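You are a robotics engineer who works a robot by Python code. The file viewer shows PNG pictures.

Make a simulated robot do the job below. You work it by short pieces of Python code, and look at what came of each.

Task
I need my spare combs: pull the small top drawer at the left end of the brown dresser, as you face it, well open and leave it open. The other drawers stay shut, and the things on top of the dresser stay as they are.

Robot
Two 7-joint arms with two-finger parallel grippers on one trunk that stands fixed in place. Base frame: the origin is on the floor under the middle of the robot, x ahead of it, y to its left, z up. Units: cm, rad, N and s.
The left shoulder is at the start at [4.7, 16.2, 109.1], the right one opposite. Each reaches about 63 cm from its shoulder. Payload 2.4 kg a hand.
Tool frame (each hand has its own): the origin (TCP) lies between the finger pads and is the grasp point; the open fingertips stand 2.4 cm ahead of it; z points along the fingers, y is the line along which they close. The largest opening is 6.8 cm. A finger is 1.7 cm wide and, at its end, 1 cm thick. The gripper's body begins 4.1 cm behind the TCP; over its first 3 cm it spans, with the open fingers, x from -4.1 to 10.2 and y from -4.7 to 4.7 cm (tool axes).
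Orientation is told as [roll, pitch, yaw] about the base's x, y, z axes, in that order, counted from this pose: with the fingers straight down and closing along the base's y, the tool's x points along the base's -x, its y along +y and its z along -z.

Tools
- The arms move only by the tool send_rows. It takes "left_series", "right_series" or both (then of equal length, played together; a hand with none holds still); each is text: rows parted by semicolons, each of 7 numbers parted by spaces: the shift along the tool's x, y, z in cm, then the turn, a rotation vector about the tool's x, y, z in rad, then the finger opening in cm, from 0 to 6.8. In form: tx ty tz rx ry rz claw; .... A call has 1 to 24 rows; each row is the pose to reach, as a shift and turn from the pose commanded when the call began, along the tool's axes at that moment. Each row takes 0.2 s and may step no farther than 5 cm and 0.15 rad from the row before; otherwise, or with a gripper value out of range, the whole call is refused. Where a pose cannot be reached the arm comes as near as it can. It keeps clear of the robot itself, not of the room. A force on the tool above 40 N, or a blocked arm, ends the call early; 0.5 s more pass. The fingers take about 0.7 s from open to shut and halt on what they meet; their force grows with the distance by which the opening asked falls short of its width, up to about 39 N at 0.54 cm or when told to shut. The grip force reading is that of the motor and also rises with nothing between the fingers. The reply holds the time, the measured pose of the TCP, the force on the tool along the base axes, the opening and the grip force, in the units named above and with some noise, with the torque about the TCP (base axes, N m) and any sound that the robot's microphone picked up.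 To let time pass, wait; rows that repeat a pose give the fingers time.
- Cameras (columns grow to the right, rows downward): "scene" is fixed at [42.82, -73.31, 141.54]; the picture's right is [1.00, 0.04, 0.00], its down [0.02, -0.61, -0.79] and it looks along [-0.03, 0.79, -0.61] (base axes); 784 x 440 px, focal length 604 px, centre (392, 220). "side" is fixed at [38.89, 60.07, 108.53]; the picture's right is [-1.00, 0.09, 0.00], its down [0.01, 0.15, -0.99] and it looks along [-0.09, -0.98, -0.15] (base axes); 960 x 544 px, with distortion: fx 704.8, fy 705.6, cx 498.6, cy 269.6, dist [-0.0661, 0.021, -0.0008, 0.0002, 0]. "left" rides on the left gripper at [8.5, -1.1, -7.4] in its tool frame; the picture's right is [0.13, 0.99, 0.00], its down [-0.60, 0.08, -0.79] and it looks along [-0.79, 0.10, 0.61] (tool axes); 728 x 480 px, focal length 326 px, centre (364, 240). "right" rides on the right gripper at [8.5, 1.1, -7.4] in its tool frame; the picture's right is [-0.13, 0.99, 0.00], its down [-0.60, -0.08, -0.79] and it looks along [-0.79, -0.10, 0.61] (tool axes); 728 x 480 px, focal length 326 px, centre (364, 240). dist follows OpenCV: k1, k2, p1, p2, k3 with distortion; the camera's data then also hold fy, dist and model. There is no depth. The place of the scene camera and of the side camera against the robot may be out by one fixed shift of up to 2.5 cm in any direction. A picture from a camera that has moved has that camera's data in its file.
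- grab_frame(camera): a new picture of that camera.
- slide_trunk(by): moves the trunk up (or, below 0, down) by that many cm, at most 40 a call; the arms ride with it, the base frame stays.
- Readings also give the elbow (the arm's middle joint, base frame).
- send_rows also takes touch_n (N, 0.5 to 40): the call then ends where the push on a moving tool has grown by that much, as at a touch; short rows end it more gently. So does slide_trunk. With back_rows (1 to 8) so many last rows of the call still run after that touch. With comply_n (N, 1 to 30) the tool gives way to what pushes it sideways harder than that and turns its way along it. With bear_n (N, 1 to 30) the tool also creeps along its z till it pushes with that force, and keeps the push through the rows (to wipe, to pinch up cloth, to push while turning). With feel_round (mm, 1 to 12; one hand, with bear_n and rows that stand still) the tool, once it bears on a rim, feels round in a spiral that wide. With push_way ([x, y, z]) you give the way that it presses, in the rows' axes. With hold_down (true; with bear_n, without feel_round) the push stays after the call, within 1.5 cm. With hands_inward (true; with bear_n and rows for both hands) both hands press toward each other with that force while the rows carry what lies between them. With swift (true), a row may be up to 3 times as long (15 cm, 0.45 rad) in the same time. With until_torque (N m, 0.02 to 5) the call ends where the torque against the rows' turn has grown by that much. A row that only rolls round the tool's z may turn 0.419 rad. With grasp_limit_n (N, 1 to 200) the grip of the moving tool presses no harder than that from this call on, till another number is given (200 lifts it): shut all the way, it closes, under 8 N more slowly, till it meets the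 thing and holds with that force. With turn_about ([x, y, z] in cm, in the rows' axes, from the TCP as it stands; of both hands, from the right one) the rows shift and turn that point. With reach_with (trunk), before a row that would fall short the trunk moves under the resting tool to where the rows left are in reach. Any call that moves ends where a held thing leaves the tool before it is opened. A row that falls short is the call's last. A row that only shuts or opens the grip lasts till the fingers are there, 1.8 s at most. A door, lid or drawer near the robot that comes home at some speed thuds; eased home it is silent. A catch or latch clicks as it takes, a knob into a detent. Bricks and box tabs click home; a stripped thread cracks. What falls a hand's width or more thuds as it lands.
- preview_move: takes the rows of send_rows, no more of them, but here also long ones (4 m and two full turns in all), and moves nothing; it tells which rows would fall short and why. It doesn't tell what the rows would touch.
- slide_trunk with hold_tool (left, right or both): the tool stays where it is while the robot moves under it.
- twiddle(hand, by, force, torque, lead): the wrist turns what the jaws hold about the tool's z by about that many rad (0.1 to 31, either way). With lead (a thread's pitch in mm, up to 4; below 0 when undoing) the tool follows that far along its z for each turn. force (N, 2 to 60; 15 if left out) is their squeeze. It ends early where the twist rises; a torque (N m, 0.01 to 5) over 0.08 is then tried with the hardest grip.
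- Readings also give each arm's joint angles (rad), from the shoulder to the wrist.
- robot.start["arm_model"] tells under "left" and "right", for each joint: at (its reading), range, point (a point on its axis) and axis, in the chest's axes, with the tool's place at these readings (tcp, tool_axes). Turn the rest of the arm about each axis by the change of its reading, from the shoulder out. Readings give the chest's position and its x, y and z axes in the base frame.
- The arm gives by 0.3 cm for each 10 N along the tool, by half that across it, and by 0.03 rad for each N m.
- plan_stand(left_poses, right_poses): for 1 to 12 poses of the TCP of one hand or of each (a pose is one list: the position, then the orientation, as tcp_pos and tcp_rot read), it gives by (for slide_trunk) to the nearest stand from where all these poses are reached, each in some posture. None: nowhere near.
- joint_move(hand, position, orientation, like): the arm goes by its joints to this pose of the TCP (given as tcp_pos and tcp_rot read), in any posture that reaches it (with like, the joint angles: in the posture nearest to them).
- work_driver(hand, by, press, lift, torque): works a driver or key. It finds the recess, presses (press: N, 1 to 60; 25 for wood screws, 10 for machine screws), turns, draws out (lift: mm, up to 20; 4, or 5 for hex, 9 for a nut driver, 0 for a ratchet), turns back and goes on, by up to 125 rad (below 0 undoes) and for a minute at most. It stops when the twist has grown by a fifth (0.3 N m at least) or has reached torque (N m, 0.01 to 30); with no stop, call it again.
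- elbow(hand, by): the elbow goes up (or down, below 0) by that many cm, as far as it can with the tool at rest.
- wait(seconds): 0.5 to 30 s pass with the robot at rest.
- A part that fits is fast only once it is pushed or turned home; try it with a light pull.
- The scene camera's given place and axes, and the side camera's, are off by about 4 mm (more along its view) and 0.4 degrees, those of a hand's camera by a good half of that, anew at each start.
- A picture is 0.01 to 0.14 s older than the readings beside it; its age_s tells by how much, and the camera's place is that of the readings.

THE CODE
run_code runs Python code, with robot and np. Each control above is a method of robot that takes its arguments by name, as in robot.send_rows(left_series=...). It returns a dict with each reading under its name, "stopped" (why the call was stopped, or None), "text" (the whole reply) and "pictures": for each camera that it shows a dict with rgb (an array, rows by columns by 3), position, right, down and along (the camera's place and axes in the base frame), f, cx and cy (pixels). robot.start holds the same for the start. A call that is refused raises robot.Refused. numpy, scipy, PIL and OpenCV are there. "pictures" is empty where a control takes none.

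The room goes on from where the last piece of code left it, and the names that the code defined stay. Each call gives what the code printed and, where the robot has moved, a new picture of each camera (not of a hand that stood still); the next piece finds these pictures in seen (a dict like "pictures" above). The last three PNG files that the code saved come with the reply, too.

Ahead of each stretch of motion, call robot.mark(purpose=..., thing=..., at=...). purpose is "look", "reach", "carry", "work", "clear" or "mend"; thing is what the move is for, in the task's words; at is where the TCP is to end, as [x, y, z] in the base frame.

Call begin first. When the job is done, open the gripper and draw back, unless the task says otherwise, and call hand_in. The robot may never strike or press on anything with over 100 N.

Request:
begin()

```text
The code runs in /workdir/runs/start0.
time_s: 0.0
left_tcp_pos: [32.65, 2.9, 104.06]
left_tcp_rot: [0.002, 0.002, -0.001]
left_ft_force: [0.1, 0.4, 0.0]
left_wrist_torque: [0.0, -0.01, 0.0]
left_grip_width: 6.8
left_grip_force: 0.1
left_joint angles: [1.712, 0.37, -1.119, 1.817, 1.719, -2.011, 1.485]
left_elbow: [27.68, 22.43, 111.2]
right_tcp_pos: [29.63, -31.69, 101.94]
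right_tcp_rot: [0.0, 0.0, 0.0]
right_ft_force: [0.5, 0.3, 0.7]
right_wrist_torque: [0.01, -0.03, 0.02]
right_grip_width: 6.78
right_grip_force: 0.1
right_joint angles: [1.395, 1.401, -0.836, 1.936, 1.689, -2.007, 0.543]
right_elbow: [10.83, -39.33, 109.42]
trunk travel left (down, up): [-30.6, 54.3]
chest position: [3.19, -0.23, 109.31]
chest axes: [[0.9934, 0.0, -0.1151], [0.0002, 1.0, 0.0017], [0.1151, -0.0018, 0.9934]]
at 0 s; pictures: scene, right, left, side
```

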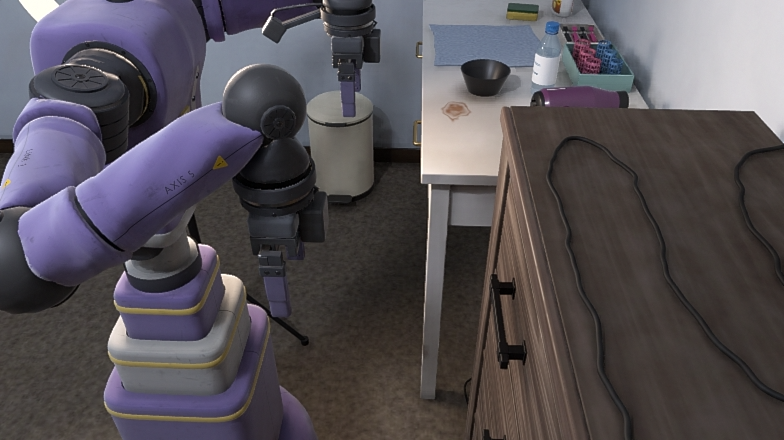

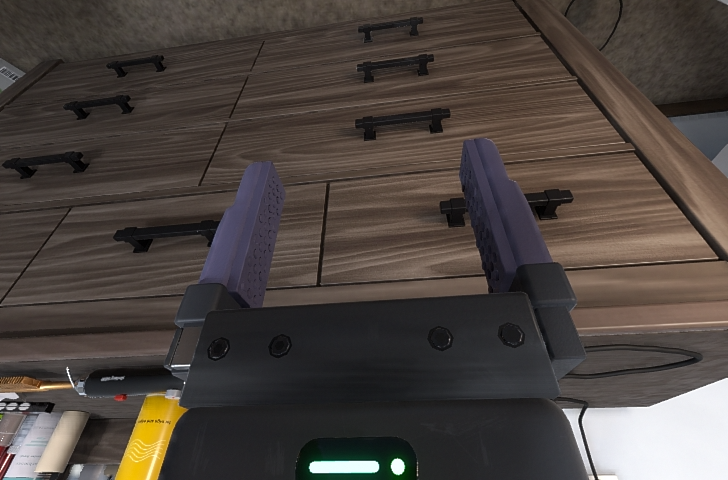

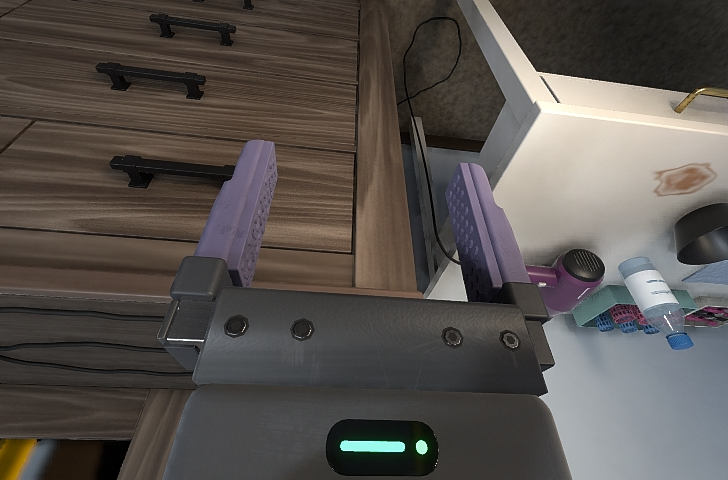

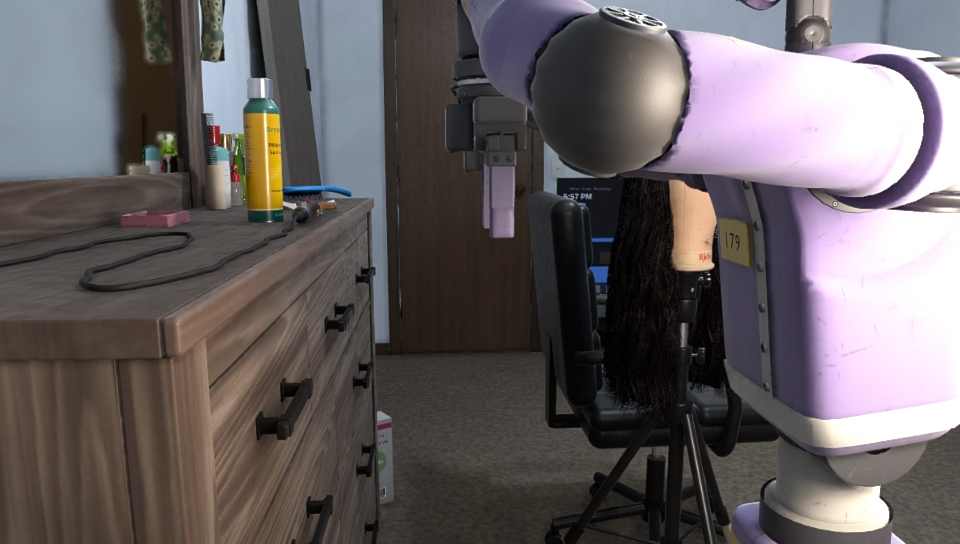

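```python
from PIL import Image
import cv2
P=robot.start['pictures']
for k,v in P.items():
    print(k,{a:(b if a!='rgb' else b.shape) for a,b in v.items()})
print(robot.start['arm_model'])
def crop(p,box,s,name):
    im=Image.fromarray(np.asarray(p['rgb']).astype(np.uint8)).crop(box)
    im=im.resize((im.width*s,im.height*s),Image.BICUBIC)
    a=np.asarray(im).astype(float)
    a=(255*(a/255)**0.7).astype(np.uint8)
    Image.fromarray(a).save(name)
crop(P['scene'],(460,250,560,390),7,'a.png')
crop(P['side'],(230,350,340,460),8,'b.png')
crop(P['left'],(90,120,290,220),5,'c.png')
```

```text
scene {'position': array([ 42.82, -73.31, 141.54]), 'right': array([0.9994, 0.0354, 0.    ]), 'down': array([ 0.0217, -0.6115, -0.791 ]), 'along': array([-0.028 ,  0.7905, -0.6119]), 'f': 604.4, 'cx': 392.0, 'cy': 220.0, 'age_s': 0.024, 'rgb': (440, 784, 3)}
right {'position': array([ 21.29, -30.56, 109.42]), 'right': array([1.285e-01, 9.917e-01, 4.000e-04]), 'down': array([ 0.6062, -0.0788,  0.7914]), 'along': array([ 0.7849, -0.1015, -0.6113]), 'f': 325.9, 'cx': 364.0, 'cy': 240.0, 'age_s': 0.026, 'rgb': (480, 728, 3)}
left {'position': array([ 24.07,   2.  , 111.47]), 'right': array([-0.1285,  0.9918,  0.0023]), 'down': array([0.605 , 0.0766, 0.7925]), 'along': array([ 0.7857,  0.1032, -0.6099]), 'f': 325.9, 'cx': 364.0, 'cy': 240.0, 'age_s': 0.044, 'rgb': (480, 728, 3)}
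side {'position': array([ 38.89,  60.07, 108.53]), 'right': array([-0.9961,  0.088 ,  0.    ]), 'down': array([ 0.0134,  0.1519, -0.9883]), 'along': array([-0.0869, -0.9845, -0.1525]), 'f': 704.8, 'cx': 498.6, 'cy': 269.6, 'fy': 705.6, 'dist': array([-0.0661,  0.021 , -0.0008,  0.0002,  0.    ]), 'model': 'radial', 'age_s': 0.028, 'rgb': (544, 960, 3)}
{'left': {'at': [1.71287, 0.36966, -1.11806, 1.81602, 1.71897, -2.01132, 1.48545], 'range': [[-1.15192, 2.96706], [-0.40143, 2.56563], [-2.56563, 2.56563], [0.03491, 2.51327], [-2.86234, 2.86234], [-2.00713, 2.00713], [-3.00197, 3.00197]], 'point': [[1.49, 10.3, -0.03], [1.49, 16.41, -0.04], [8.11, 19.01, 0.94], [24.23, 22.86, 4.47], [26.92, 16.89, 8.19], [27.3, 3.37, 14.72], [27.96, 3.36, 9.25]], 'axis': [[-0.0002, -1.0, 0.0017], [-0.1463, 0.0017, 0.9892], [-0.9225, -0.3614, -0.1358], [0.2878, -0.4095, -0.8657], [-0.0256, 0.9004, -0.4344], [-0.9893, -0.0851, -0.1181], [-0.1187, 0.002, 0.9929]], 'slides': [False, False, False, False, False, False, False], 'tcp': [29.28, 3.34, -1.77], 'tool_axes': [[-0.9929, 0.0001, -0.1187], [0.0003, 1.0, -0.002], [0.1187, -0.002, -0.9929]]}, 'right': {'at': [1.39434, 1.40098, -0.83584, 1.93592, 1.68983, -2.00783, 0.54192], 'range': [[-1.15192, 2.96706], [-0.40143, 2.56563], [-2.56563, 2.56563], [0.03491, 2.51327], [-2.86234, 2.86234], [-2.00713, 2.00713], [-3.00197, 3.00197]], 'point': [[1.49, -9.92, 0.01], [1.49, -16.03, 0.02], [2.68, -23.11, -0.18], [7.65, -39.28, 0.77], [13.93, -38.26, 4.81], [24.75, -31.2, 12.46], [25.4, -31.23, 7.0]], 'axis': [[-0.0002, -1.0, 0.0017], [-0.171, -0.0017, -0.9853], [0.1663, -0.9857, -0.0272], [-0.5244, -0.1117, 0.8441], [0.7207, 0.4697, 0.5099], [0.5125, -0.8563, 0.0643], [0.1179, -0.004, -0.993]], 'slides': [False, False, False, False, False, False, False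], 'tcp': [26.71, -31.27, -4.02], 'tool_axes': [[-0.993, -0.0008, -0.1179], [-0.0004, 1.0, -0.004], [0.1179, -0.004, -0.993]]}}
at 0 s; pictures: a.png, b.png, c.png
```

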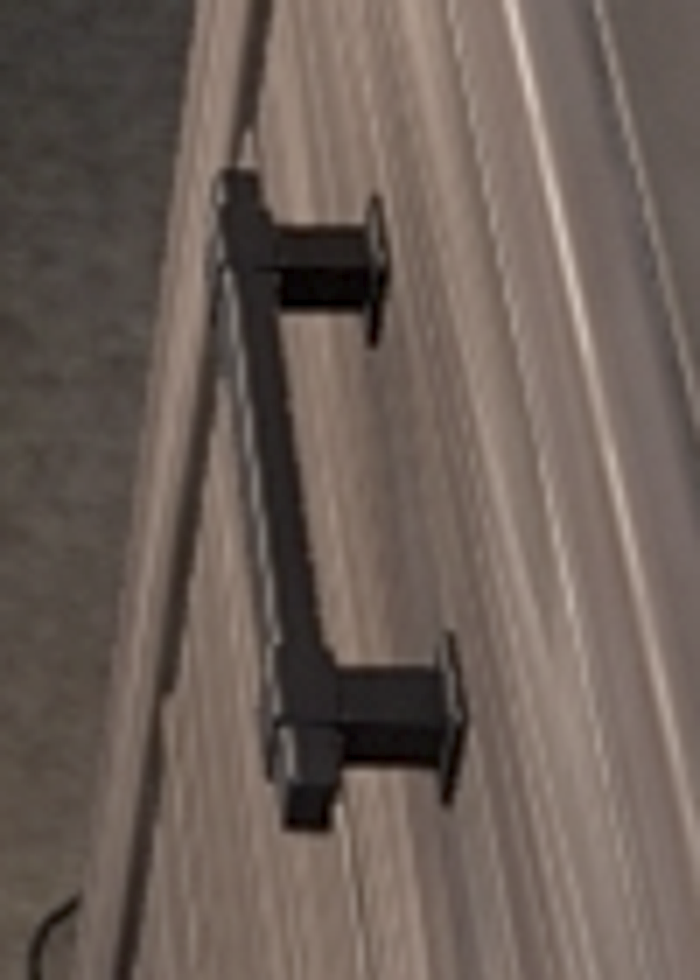

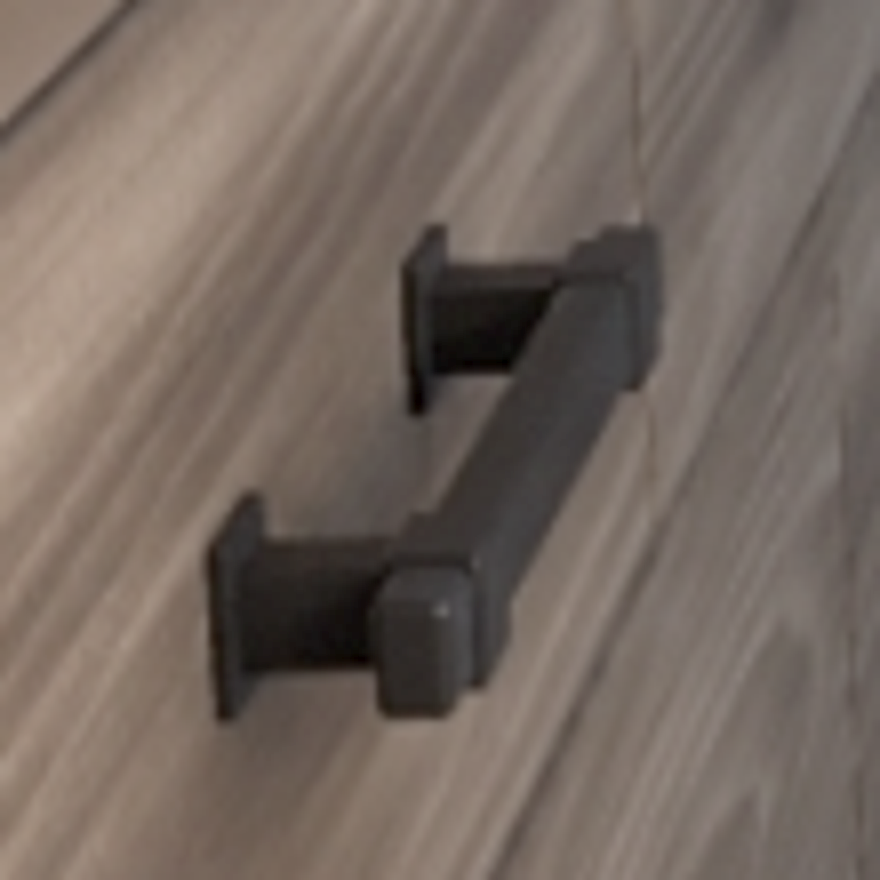

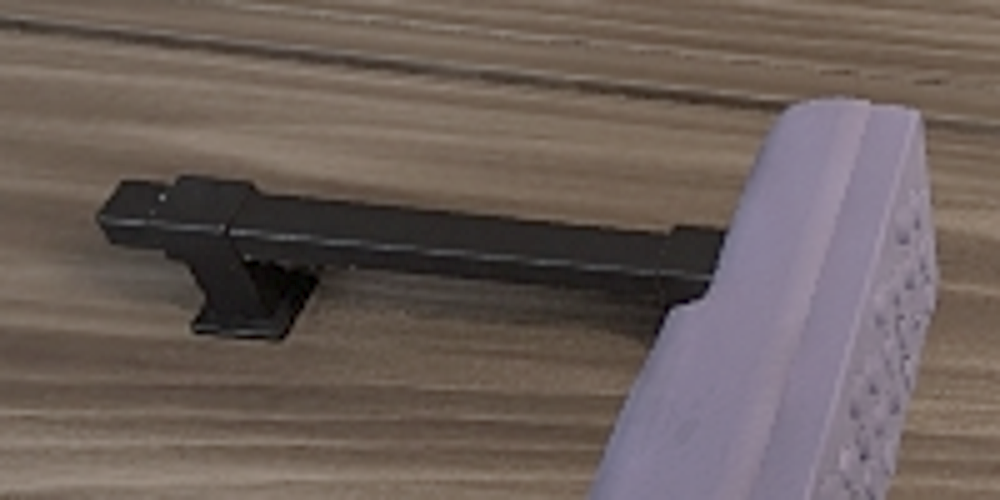

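```python
crop(P['right'],(420,160,600,250),6,'a.png')
crop(P['right'],(340,0,470,150),6,'b.png')
crop(P['left'],(80,0,260,110),6,'c.png')
```

```text
at 0 s; pictures: a.png, b.png, c.png
```

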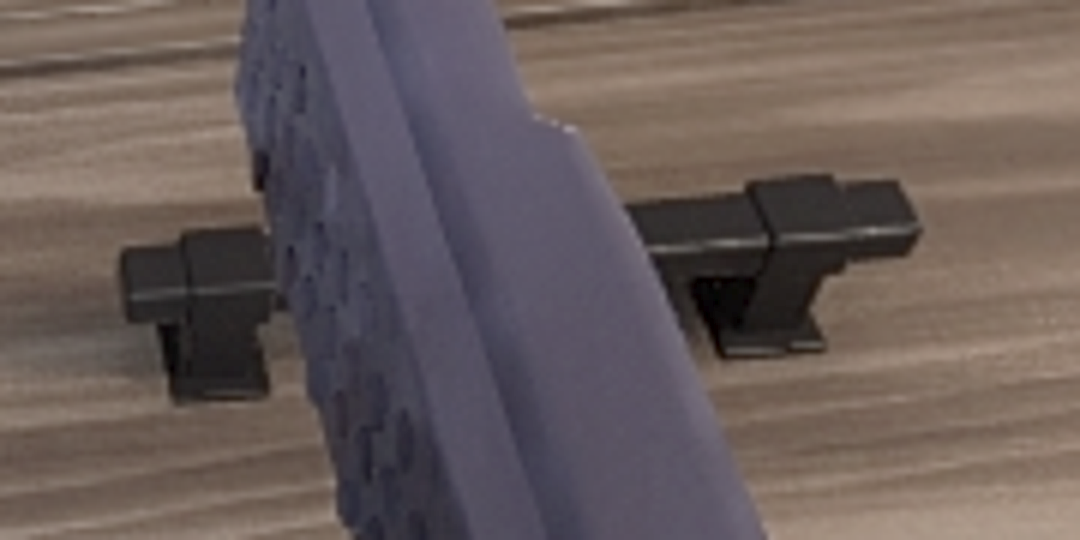

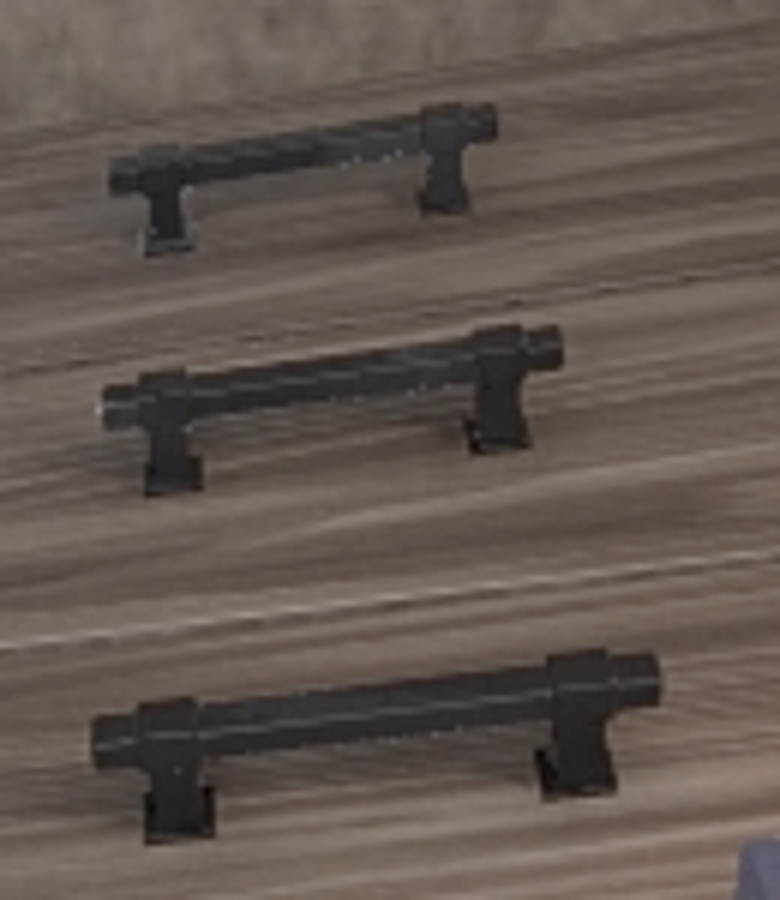

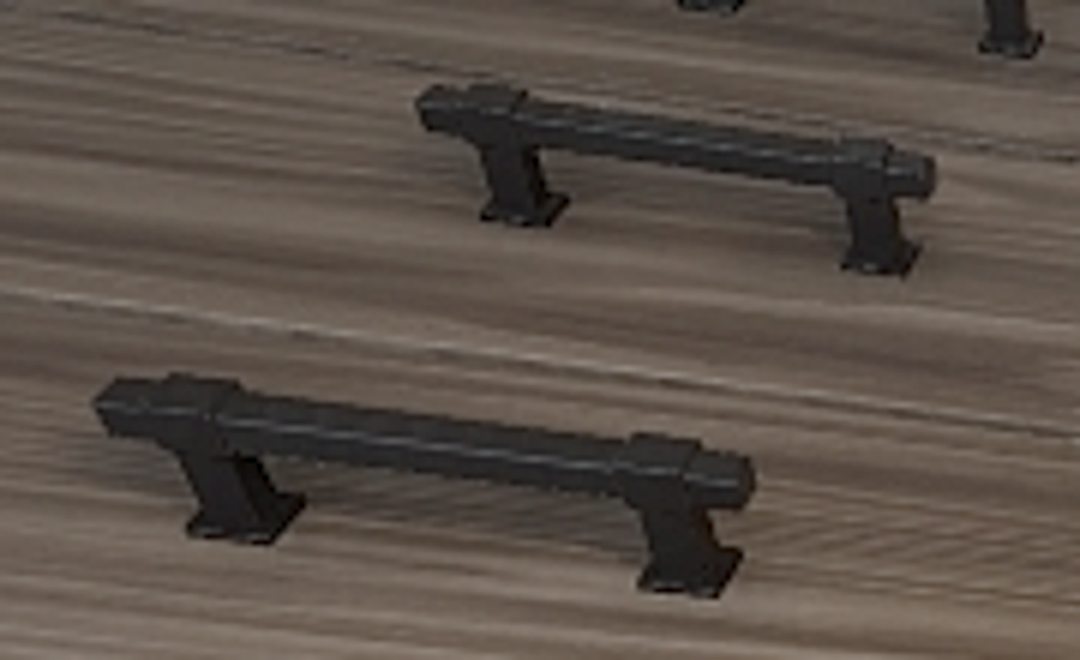

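```python
def ray(p,u,v):
    if 'dist' in p and p.get('dist') is not None:
        K=np.array([[p['f'],0,p['cx']],[0,p['fy'],p['cy']],[0,0,1]])
        x,y=cv2.undistortPoints(np.array([[[u,v]]],float),K,np.array(p['dist']))[0,0]
    else:
        x,y=(u-p['cx'])/p['f'],(v-p['cy'])/p['f']
    d=np.array(p['along'])+x*np.array(p['right'])+y*np.array(p['down'])
    return np.array(p['position']),d/np.linalg.norm(d)
def tri(*rs):
    A=sum(np.eye(3)-np.outer(d,d) for o,d in rs);b=sum((np.eye(3)-np.outer(d,d))@o for o,d in rs)
    X=np.linalg.solve(A,b)
    return X.round(2),[round(float(np.linalg.norm(np.cross(X-o,d))),2) for o,d in rs]
def proj(p,X):
    d=np.array(X)-p['position'];z=d@p['along'];x=d@p['right']/z;y=d@p['down']/z
    if p.get('dist') is not None:
        k=p['dist'];r=x*x+y*y;s=1+k[0]*r+k[1]*r*r;x*=s;y*=s
    return np.array([p['cx']+p['f']*x,p['cy']+p.get('fy',p['f'])*y])
L,Rr,S,Sd=P['left'],P['right'],P['scene'],P['side']
r=lambda u,v:ray(Rr,420+u/6,160+v/6); l=lambda u,v:ray(L,90+u/5,120+v/5)
s=lambda u,v:ray(S,460+u/7,250+v/7); sd=lambda u,v:ray(Sd,230+u/8,350+v/8)
print('R end top front',tri(r(124,293),l(100,220)))
print('R collar outer',tri(r(188,291),l(155,222)))
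print('L collar inner',tri(r(772,240),l(660,273)))
print('R foot outer',tri(r(173,402),l(192,332)))
print('R foot inner',tri(r(270,397),l(285,339)))
print('fixed: L end top front',tri(s(220,172),sd(445,608)),'R end',tri(s(283,785),sd(655,232)))
print('L end w/ right',tri(r(920,225),sd(445,608)),tri(r(920,225),s(220,172)))
r2=lambda u,v:ray(Rr,340+u/6,v/6); l2=lambda u,v:ray(L,80+u/6,v/6)
print('2nd',tri(r2(92,742),l2(95,405)),tri(r2(660,680),l2(748,482)))
print('3rd',tri(r2(102,408),l2(417,103)),tri(r2(563,345),l2(932,175)))
# drawer corners
print('drawer L top',tri(ray(Rr,719,260),ray(L,353,253)),'L bottom',tri(ray(Rr,635,151),ray(L,355,153)),'R bottom',tri(ray(Rr,328,182),ray(L,34,120)))
```

```text
R end top front (array([ 53.02, -24.71,  80.57]), [0.05, 0.05])
R collar outer (array([ 52.9 , -23.39,  80.69]), [0.11, 0.11])
L collar inner (array([ 52.71, -11.68,  80.94]), [0.06, 0.06])
R foot outer (array([ 55.92, -23.57,  81.27]), [0.1, 0.1])
R foot inner (array([ 56.  , -21.43,  81.22]), [0.15, 0.15])
fixed: L end top front (array([54.64, -9.  , 82.17]), [0.2, 0.2]) R end (array([ 54.46, -24.68,  82.11]), [0.0, 0.0])
L end w/ right (array([53.68, -8.75, 81.45]), [1.03, 1.03]) (array([55.17, -6.79, 79.34]), [0.65, 0.65])
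2nd (array([ 53.  , -36.16,  59.25]), [0.01, 0.01]) (array([ 53.21, -20.07,  58.93]), [0.1, 0.1])
3rd (array([ 53.08, -36.15,  38.43]), [0.09, 0.09]) (array([ 53.19, -20.07,  38.14]), [0.07, 0.07])
drawer L top (array([56.16,  4.84, 88.87]), [0.15, 0.15]) L bottom (array([55.71,  4.78, 70.14]), [0.05, 0.05]) R bottom (array([ 56.13, -40.92,  69.77]), [0.07, 0.07])
at 0 s; pictures: none, as the robot has not moved
```

```python
from scipy.spatial.transform import Rotation as Rot, Slerp
def onz(rr,z):
    o,d=rr;return (o+d*(z-o[2])/d[2]).round(2)
print('top corner',tri(ray(S,504,108),ray(Sd,172,319)))
zt=tri(ray(S,504,108),ray(Sd,172,319))[0][2]
print([onz(ray(S,*uv),zt) for uv in [(510,107),(755,112),(585,439)]])
print([onz(ray(Sd,*uv),zt) for uv in [(162,319),(368,198),(0,321)]])
print('handles top row', onz(ray(Rr,114,237),80.7),onz(r(124,293),80.7),onz(r(920,225),80.7))
print('2nd row', onz(ray(Rr,3,166),59.1),onz(ray(Rr,83,156),59.1),onz(r2(92,742),59.1),onz(r2(660,680),59.1))
R0=np.diag([-1.,1,-1])
def Rof(rpy): return Rot.from_euler('xyz',rpy).as_matrix()@R0
def rpy(R): return Rot.from_matrix(R@R0.T).as_euler('xyz')
def rows(p0,Rc,poses):
    out=[]
    for p,R,g in poses:
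        t=Rc.T@(np.array(p)-p0); w=Rot.from_matrix(Rc.T@R).as_rotvec()
        out.append(' '.join('%.4f'%x for x in [*t,*w,g]))
    return '; '.join(out)
def Rg(yaw,pitch=0,sgn=1):
    z=np.array([1.,0,0]);x=np.array([0,-1.*sgn,0]);y=np.cross(z,x)
    return Rot.from_euler('y',pitch).as_matrix()@Rot.from_euler('z',yaw).as_matrix()@np.c_[x,y,z]
p0=np.array(robot.start['right_tcp_pos']);Rc=Rof(robot.start['right_tcp_rot'])
for sgn in (1,-1):
  for yaw in (0,0.3):
    R=Rg(yaw,0,sgn)
    ps=[([44,-16.7,80],R,4.5),([53,-16.7,80],R,4.5)]+[([x,-16.7,80],R,4.5) for x in (45,38,33,29,25,22)]
    print(sgn,yaw,rpy(R).round(3),robot.preview_move(right_series=rows(p0,Rc,ps))['text'])
```

```text
top corner (array([57.1 , 11.85, 97.97]), [0.06, 0.06])
[array([58.13, 12.3 , 97.97]), array([95.45, 11.97, 97.97]), array([ 57.32, -45.17,  97.97])]
[array([57.7 , 11.93, 97.97]), array([  58.57, -146.46,   97.97]), array([68.67, 11.85, 97.97])]
handles top row [ 52.88 -70.54  80.7 ] [ 52.95 -24.73  80.7 ] [52.99 -8.61 80.7 ]
2nd row [  53.39 -105.72   59.1 ] [ 53.24 -88.32  59.1 ] [ 53.1  -36.18  59.1 ] [ 53.23 -20.11  59.1 ]
1 0 [-1.571  0.     1.571] every row is in reach
1 0.3 [-1.571  0.     1.871] every row is in reach
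-1 0 [ 1.571  0.    -1.571] right hand would fall short: row 1 (row 1: the arm would meet the robot's body; short by 0.5 cm and 0.035 rad; another posture of the arm reaches the last pose; with reach_with the robot looks for a place from which the rows are in reach)
-1 0.3 [ 1.571  0.    -1.271] every row is in reach
at 0 s; pictures: scene, side
```

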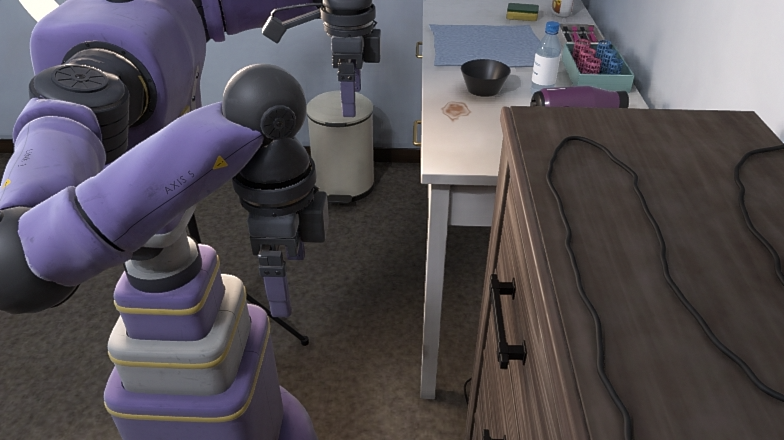

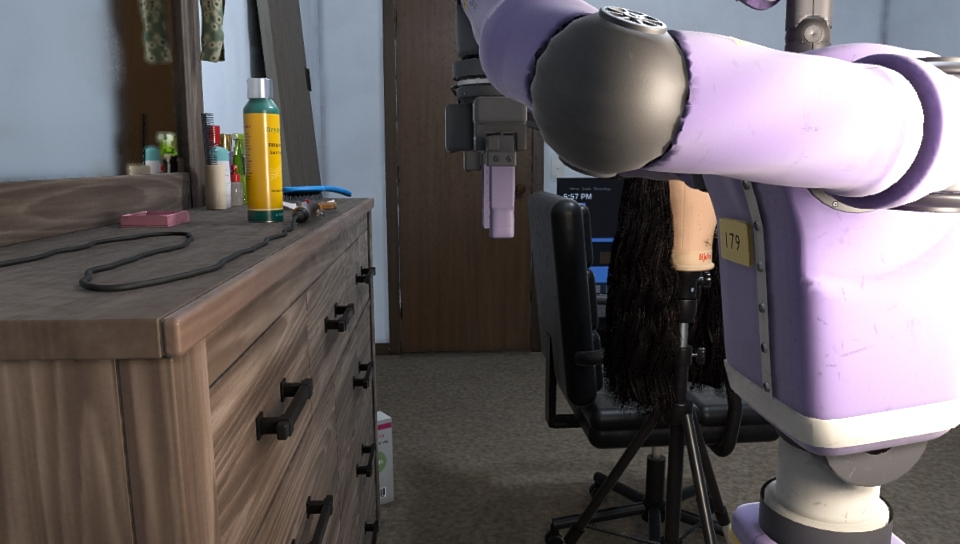

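```python
def ease(n,k=3):
    v=np.array([min(1,(i+1)/(k+1),(n-i)/(k+1)) for i in range(n)]);return np.cumsum(v)/v.sum()
RG=Rg(0)
p1=np.array([46,-16.7,80.0])
sl=Slerp([0,1],Rot.from_matrix([Rc,RG]))
ps=[(p0+(p1-p0)*t,sl(min(t,1)).as_matrix(),6.8+(4.5-6.8)*t) for t in ease(18)]
ser=rows(p0,Rc,ps)
pv=robot.preview_move(right_series=ser)['text'];print(pv)
if 'every row' in pv:
    robot.mark(purpose='reach',thing='handle of the small top left drawer',at=[53,-16.7,80])
    o=robot.send_rows(right_series=ser);print(o['text'])
```

```text
every row is in reach
time_s: 4.7
left_tcp_pos: [32.64, 2.89, 104.05]
left_tcp_rot: [0.002, 0.002, -0.001]
left_ft_force: [-0.1, 0.0, 1.1]
left_wrist_torque: [-0.01, 0.02, -0.02]
left_grip_width: 6.8
left_grip_force: 0.1
left_joint angles: [1.714, 0.365, -1.119, 1.815, 1.721, -2.012, 1.489]
left_elbow: [28.15, 22.75, 111.17]
right_tcp_pos: [45.99, -16.53, 80.15]
right_tcp_rot: [-1.57, -0.002, 1.57]
right_ft_force: [0.2, -0.4, 0.6]
right_wrist_torque: [0.04, 0.03, 0.0]
right_grip_width: 4.58
right_grip_force: 0.1
right_joint angles: [0.85, 0.709, -1.634, 1.473, -1.021, -1.117, 0.698]
right_elbow: [18.3, -29.89, 94.3]
right joints allow a turn about the tool's z of: [2.443, -4.014]
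trunk travel left (down, up): [-30.6, 54.3]
chest position: [3.23, -0.15, 109.28]
chest axes: [[0.9933, 0.0001, -0.1157], [0.0, 1.0, 0.0008], [0.1157, -0.0008, 0.9933]]
at 5 s; pictures: scene, right, side
```

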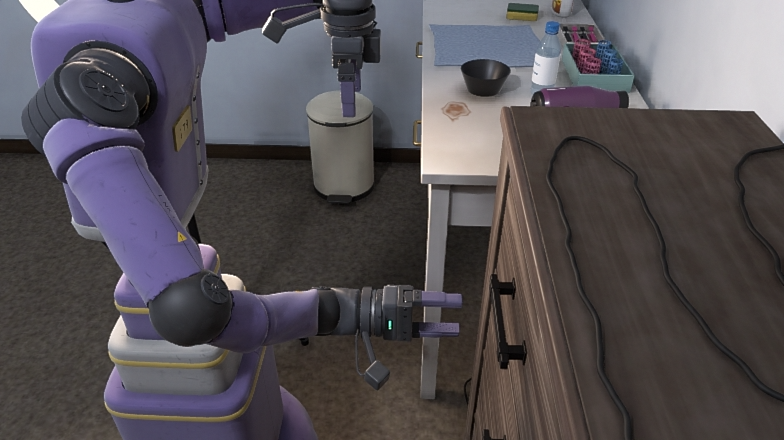

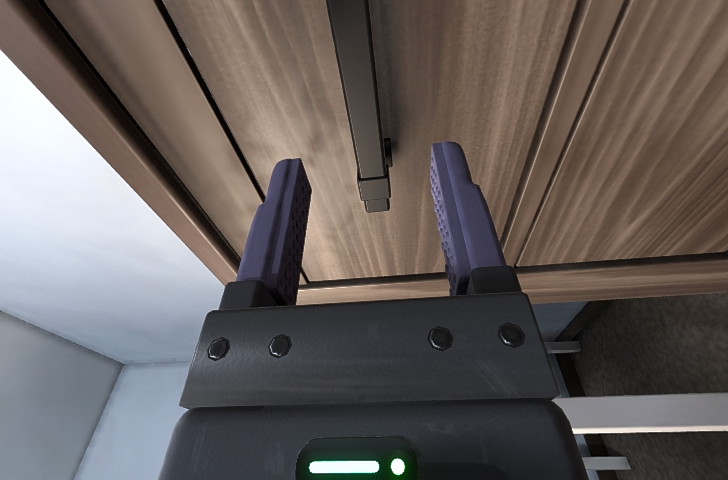

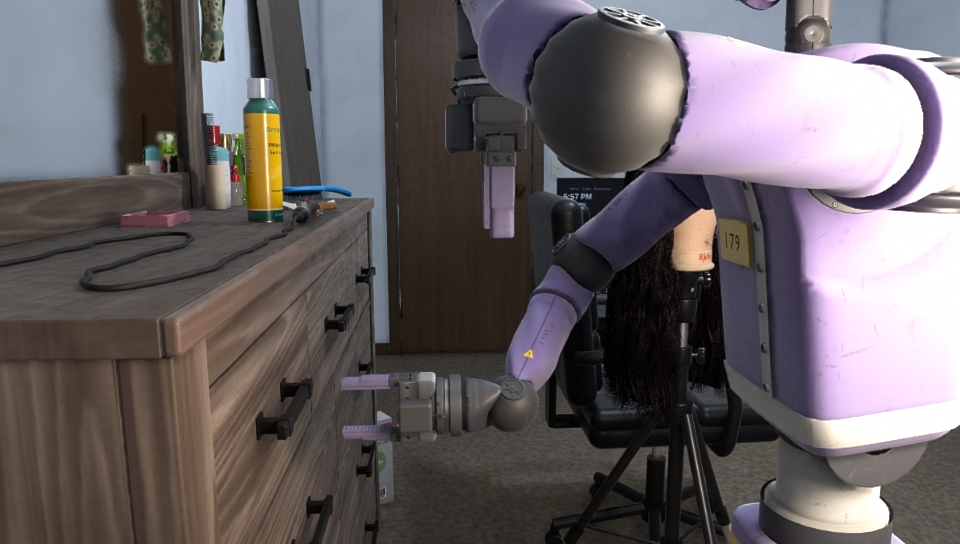

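```python
Q=seen
print('L end top front',tri(r(920,225),ray(Q['right'],367,212)),'collar',tri(r(772,240),l(660,273),ray(Q['right'],359,180)))
def onx(rr,x):
    o,d=rr;return (o+d*(x-o[0])/d[0]).round(2)
print([onx(ray(Q['right'],*uv),52.95) for uv in [(367,212),(388,210),(361,175),(385,175),(331,2),(367,2)]])
print('tip mid fixed',tri(ray(Q['scene'],461,315),ray(Q['side'],341.5,408)))
crop(Q['side'],(240,350,440,460),5,'a.png');crop(Q['scene'],(400,260,540,380),7,'b.png');crop(Q['right'],(300,0,430,230),4,'c.png')
```

```text
L end top front (array([53.15, -8.8 , 80.78]), [0.25, 0.25]) collar (array([ 52.94, -11.8 ,  80.85]), [0.2, 0.17, 0.31])
[array([52.95, -9.37, 80.8 ]), array([52.95, -9.38, 79.42]), array([ 52.95, -12.55,  80.75]), array([ 52.95, -12.36,  79.37]), array([ 52.95, -21.01,  80.68]), array([ 52.95, -20.83,  79.35])]
tip mid fixed (array([ 49.96, -16.24,  81.33]), [0.18, 0.18])
at 5 s; pictures: a.png, b.png, c.png
```

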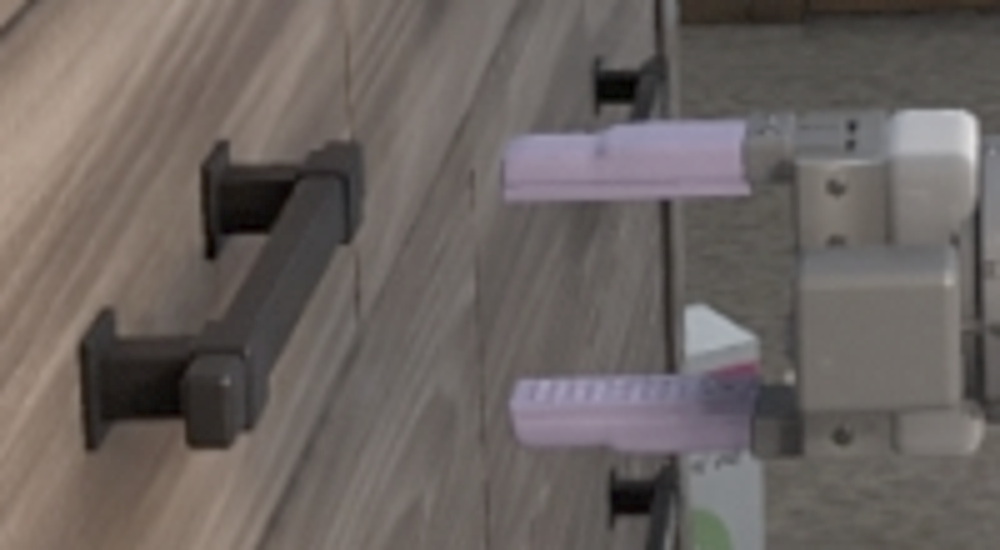

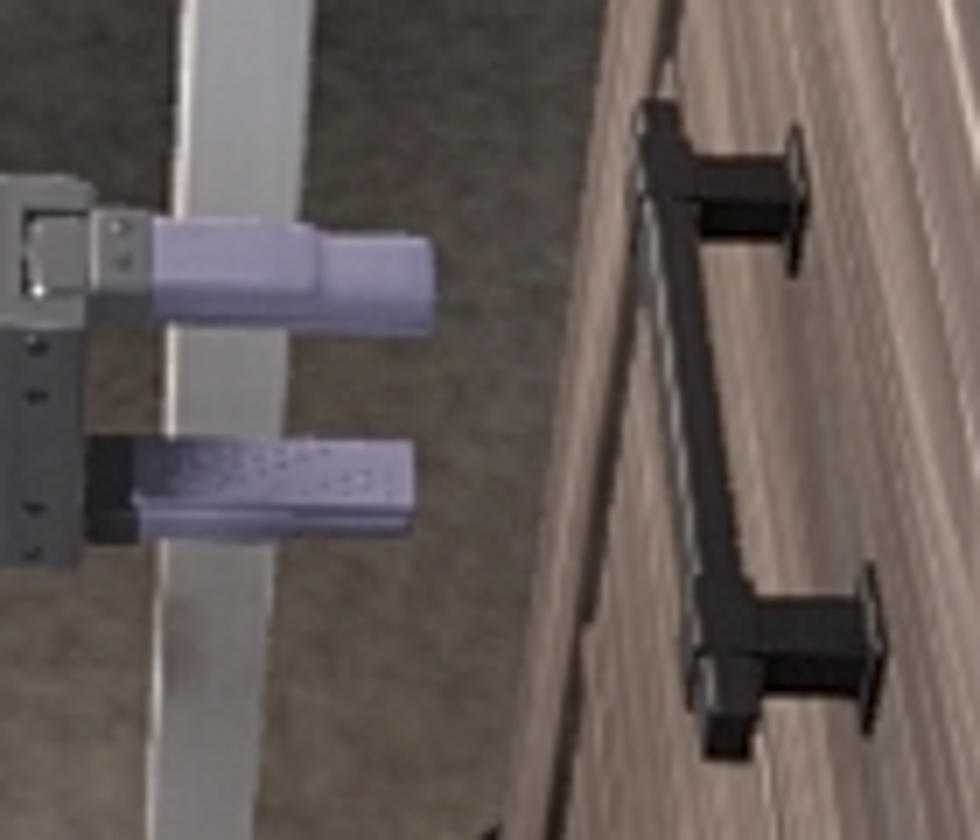

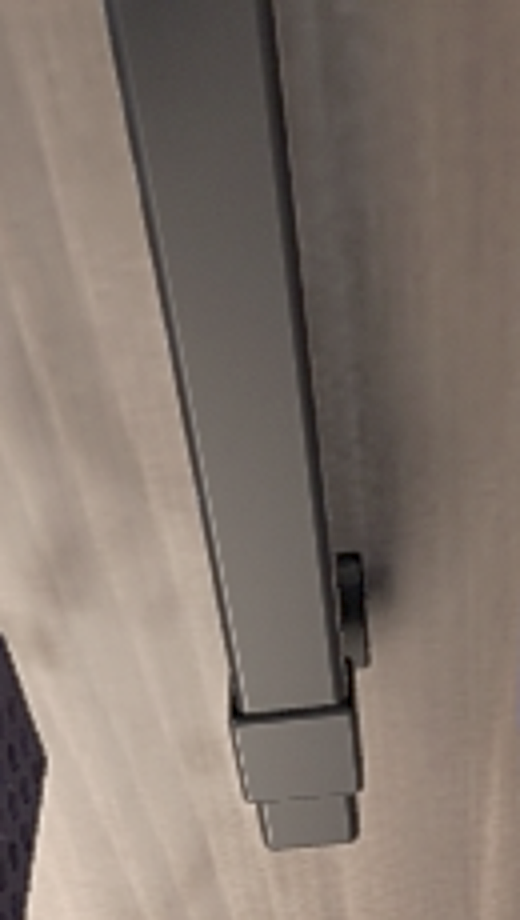

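```python
p2=np.array([53.0,-16.7,80.0])
ps=[(p1+(p2-p1)*t,RG,4.5-1.0*t) for t in ease(6,2)]+[(p2,RG,0)]
robot.mark(purpose='reach',thing='handle of the small top left drawer',at=list(p2))
o=robot.send_rows(right_series=rows(p1,RG,ps));print(o['text'])
```

```text
time_s: 6.9
left_tcp_pos: [32.62, 2.94, 104.04]
left_tcp_rot: [0.002, 0.002, -0.001]
left_ft_force: [-0.4, 0.5, 0.2]
left_wrist_torque: [0.01, 0.03, -0.02]
left_grip_width: 6.8
left_grip_force: 0.1
left_joint angles: [1.714, 0.365, -1.121, 1.812, 1.717, -2.012, 1.485]
left_elbow: [27.64, 22.55, 111.09]
right_tcp_pos: [52.95, -16.54, 80.33]
right_tcp_rot: [-1.575, -0.001, 1.568]
right_ft_force: [-0.6, -0.6, 9.4]
right_wrist_torque: [0.02, 0.01, -0.02]
right_grip_width: 1.56
right_grip_force: 39.1
right_joint angles: [0.951, 0.504, -1.59, 1.035, -1.058, -0.895, 0.86]
right_elbow: [21.06, -25.59, 94.16]
right joints allow a turn about the tool's z of: [2.094, -4.189]
trunk travel left (down, up): [-30.6, 54.3]
chest position: [3.12, -0.08, 109.33]
chest axes: [[0.9934, 0.0, -0.1146], [0.0, 1.0, 0.0004], [0.1146, -0.0004, 0.9934]]
at 7 s; pictures: scene, right, side
```

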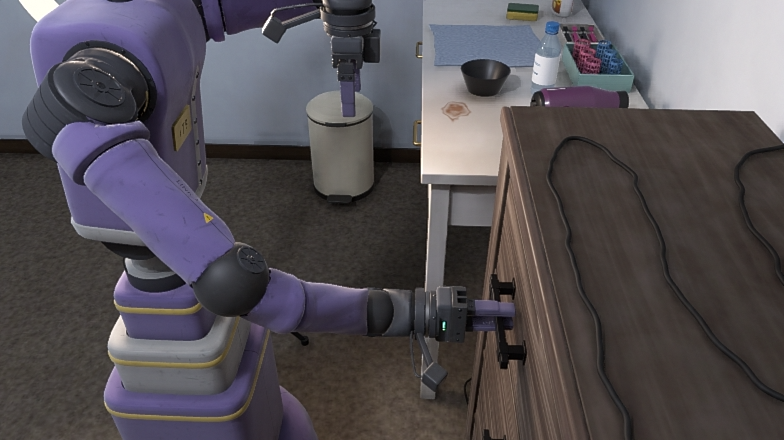

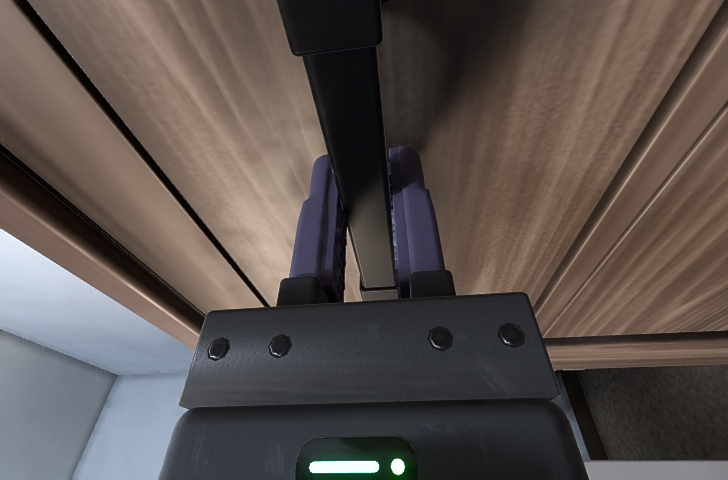

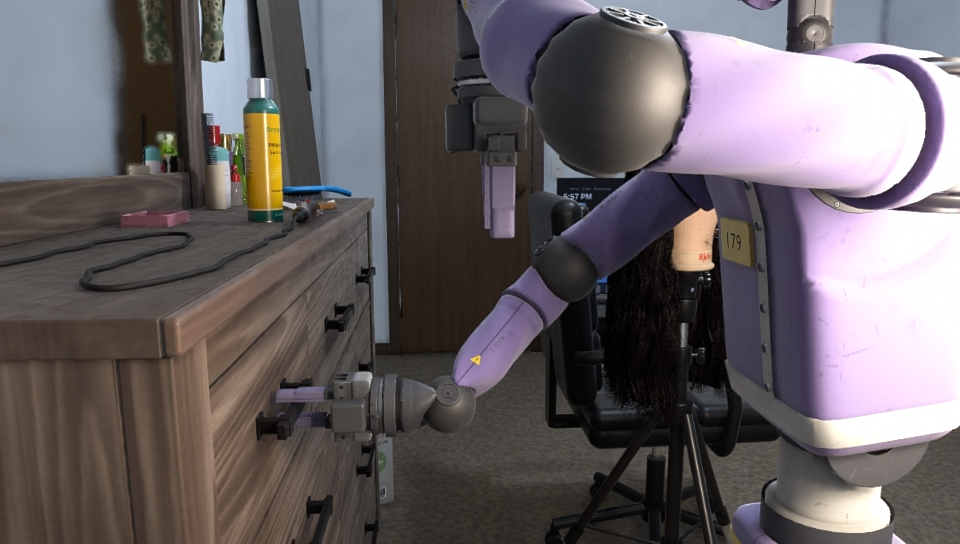

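```python
p3=np.array([33.0,-16.7,80.15])
ps=[(np.array([53-20*t,-16.7,80.15]),RG,0) for t in ease(18,4)]
robot.mark(purpose='work',thing='small top left drawer',at=list(p3))
o=robot.send_rows(right_series=rows(p2,RG,ps),comply_n=8);print(o['text'])
```

```text
time_s: 10.8
left_tcp_pos: [32.66, 2.95, 104.04]
left_tcp_rot: [0.002, 0.002, -0.001]
left_ft_force: [0.2, 0.0, 0.7]
left_wrist_torque: [-0.03, -0.03, -0.01]
left_grip_width: 6.8
left_grip_force: 0.0
left_joint angles: [1.716, 0.365, -1.119, 1.817, 1.721, -2.012, 1.492]
left_elbow: [27.86, 22.57, 110.57]
right_tcp_pos: [33.15, -16.61, 80.25]
right_tcp_rot: [-1.566, 0.003, 1.565]
right_ft_force: [4.7, 3.0, -0.8]
right_wrist_torque: [0.14, 0.21, 0.04]
right_grip_width: 1.57
right_grip_force: 39.3
right_joint angles: [0.546, 0.916, -1.642, 1.913, -1.229, -1.408, 0.553]
right_elbow: [11.93, -33.68, 94.14]
right joints allow a turn about the tool's z of: [2.443, -3.665]
trunk travel left (down, up): [-30.6, 54.3]
chest position: [3.42, -0.1, 109.26]
chest axes: [[0.9932, 0.0001, -0.1162], [-0.0001, 1.0, 0.0004], [0.1162, -0.0003, 0.9932]]
at 11 s; pictures: scene, right, side
```

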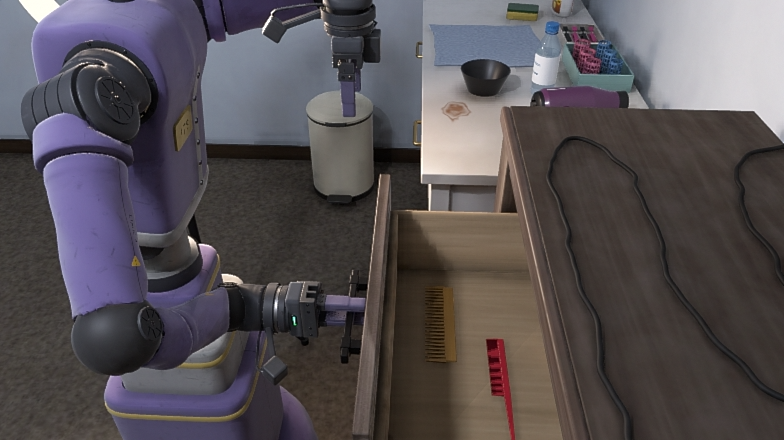

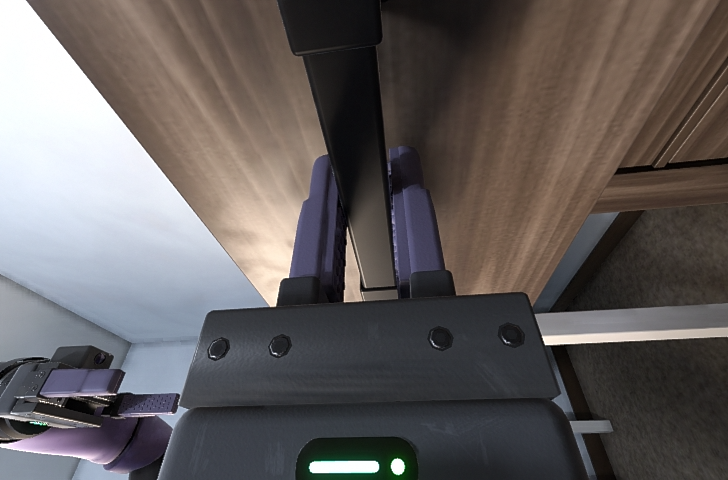

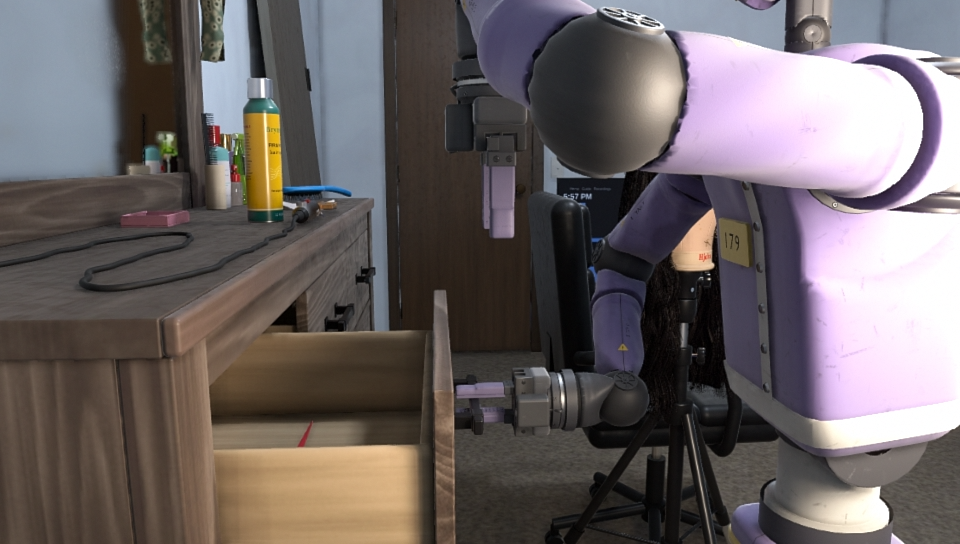

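```python
pc=np.array(o['right_tcp_pos']);Rn=Rof(o['right_tcp_rot'])
pv=robot.preview_move(right_series=rows(pc,Rn,[(pc+[-6,0,0],Rn,0),(pc+[-10,-2,0],Rn,5),(pc+[-13,-7,0],Rn,5)]))['text'];print(pv)
if 'every row' in pv:
    ps=[(pc+np.array([-6*t,0,0]),Rn,0) for t in np.linspace(0,1,13)[1:]]
    robot.mark(purpose='work',thing='small top left drawer',at=list(pc+[-6,0,0]))
    o=robot.send_rows(right_series=rows(pc,Rn,ps),touch_n=12);print(o['text'])
```

```text
every row is in reach
time_s: 13.8
left_tcp_pos: [32.63, 2.91, 104.05]
left_tcp_rot: [0.002, 0.002, -0.002]
left_ft_force: [0.7, 0.4, 0.4]
left_wrist_torque: [-0.01, -0.06, 0.01]
left_grip_width: 6.8
left_grip_force: 0.2
left_joint angles: [1.716, 0.365, -1.119, 1.819, 1.723, -2.012, 1.494]
left_elbow: [27.9, 22.77, 110.99]
right_tcp_pos: [27.94, -16.61, 80.32]
right_tcp_rot: [-1.57, -0.001, 1.571]
right_ft_force: [6.5, 2.9, -3.5]
right_wrist_torque: [0.08, 0.16, 0.08]
right_grip_width: 1.57
right_grip_force: 39.1
right_joint angles: [0.421, 0.953, -1.686, 1.997, -1.354, -1.522, 0.532]
right_elbow: [9.21, -34.25, 93.94]
right joints allow a turn about the tool's z of: [2.443, -3.491]
trunk travel left (down, up): [-30.6, 54.4]
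chest position: [3.43, -0.11, 109.26]
chest axes: [[0.9932, -0.0001, -0.1164], [0.0001, 1.0, 0.0005], [0.1164, -0.0005, 0.9932]]
stopped in row 12 (right hand): the force on the tool changed by as much as was asked; the commanded pose now lies on the row's line, as far along as the tool got
at 14 s; pictures: scene, right, side
```

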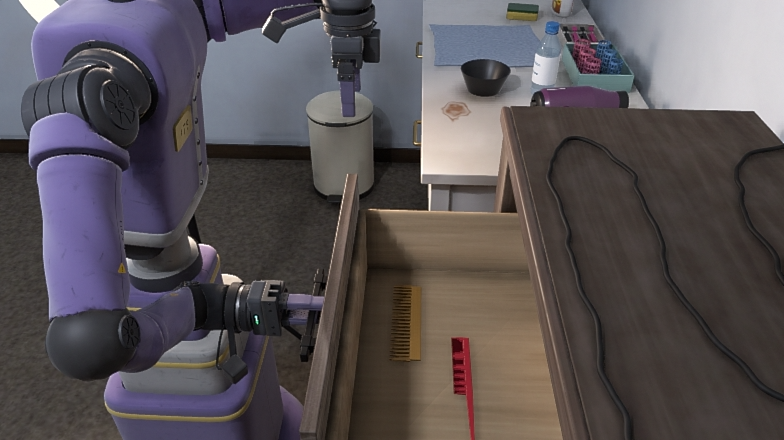

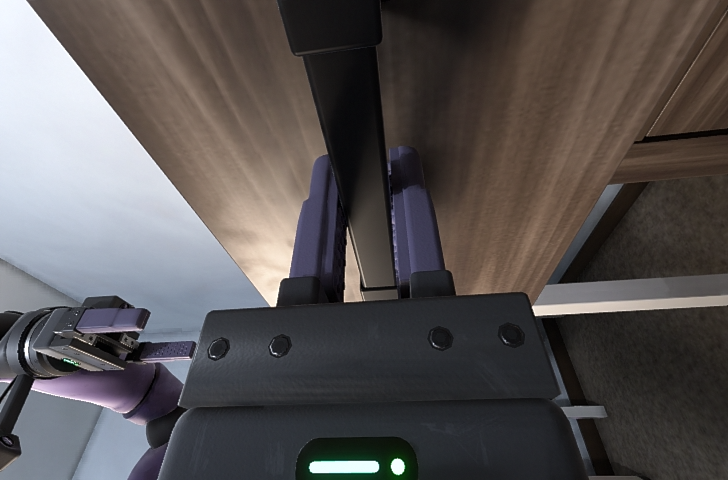

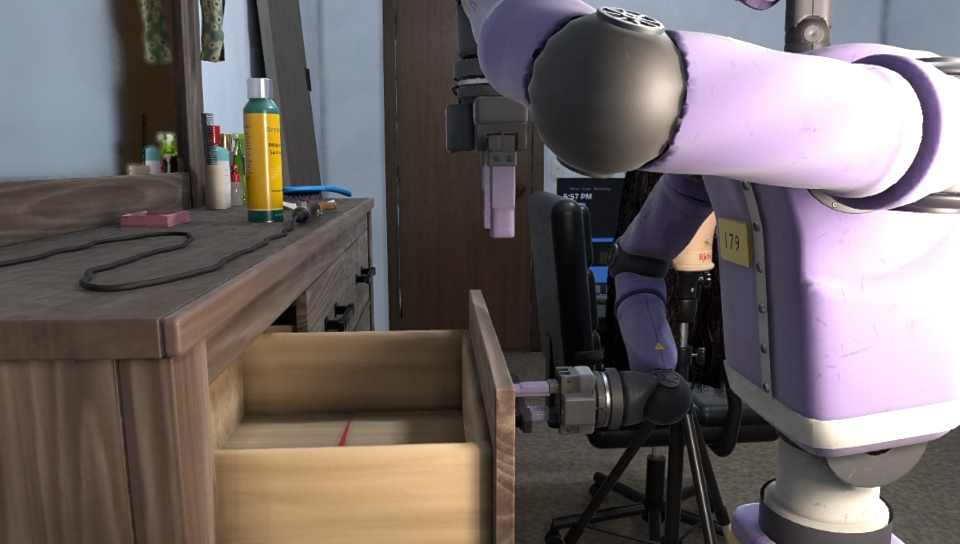

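```python
pc=np.array(o['right_tcp_pos']);Rn=Rof(o['right_tcp_rot'])
offs=[(0,0,0),(-0.7,0,0),(-2,-0.2,0),(-3.7,-0.7,0),(-5.4,-1.8,0.2),(-7,-3.3,0.6),(-8.3,-4.8,1),(-9.1,-5.9,1.3),(-9.5,-6.5,1.5)]
ps=[(pc+np.array(d),Rn,5.0 if i==0 else 6.8) for i,d in enumerate(offs)]
ser=rows(pc,Rn,ps)
pv=robot.preview_move(right_series=ser)['text'];print(pv)
if 'every row' in pv:
    robot.mark(purpose='clear',thing='handle of the small top left drawer',at=list(ps[-1][0]))
    o=robot.send_rows(right_series=ser);print(o['text'])
```

```text
every row is in reach
time_s: 17.4
left_tcp_pos: [32.63, 2.87, 104.05]
left_tcp_rot: [0.002, 0.002, -0.001]
left_ft_force: [0.9, 0.1, -0.5]
left_wrist_torque: [0.0, 0.0, -0.01]
left_grip_width: 6.8
left_grip_force: 0.1
left_joint angles: [1.714, 0.367, -1.121, 1.808, 1.717, -2.012, 1.482]
left_elbow: [27.84, 22.57, 110.98]
right_tcp_pos: [18.42, -23.23, 81.64]
right_tcp_rot: [-1.568, -0.001, 1.571]
right_ft_force: [-0.4, -0.3, -0.2]
right_wrist_torque: [-0.01, -0.04, -0.03]
right_grip_width: 6.77
right_grip_force: 0.1
right_joint angles: [0.188, 1.21, -1.801, 2.054, -1.62, -1.724, 0.726]
right_elbow: [5.03, -37.49, 98.11]
right joints allow a turn about the tool's z of: [2.269, -3.665]
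trunk travel left (down, up): [-30.6, 54.4]
chest position: [3.18, -0.16, 109.27]
chest axes: [[0.9935, 0.0002, -0.1142], [0.0, 1.0, 0.0014], [0.1142, -0.0014, 0.9935]]
at 17 s; pictures: scene, right, side
```

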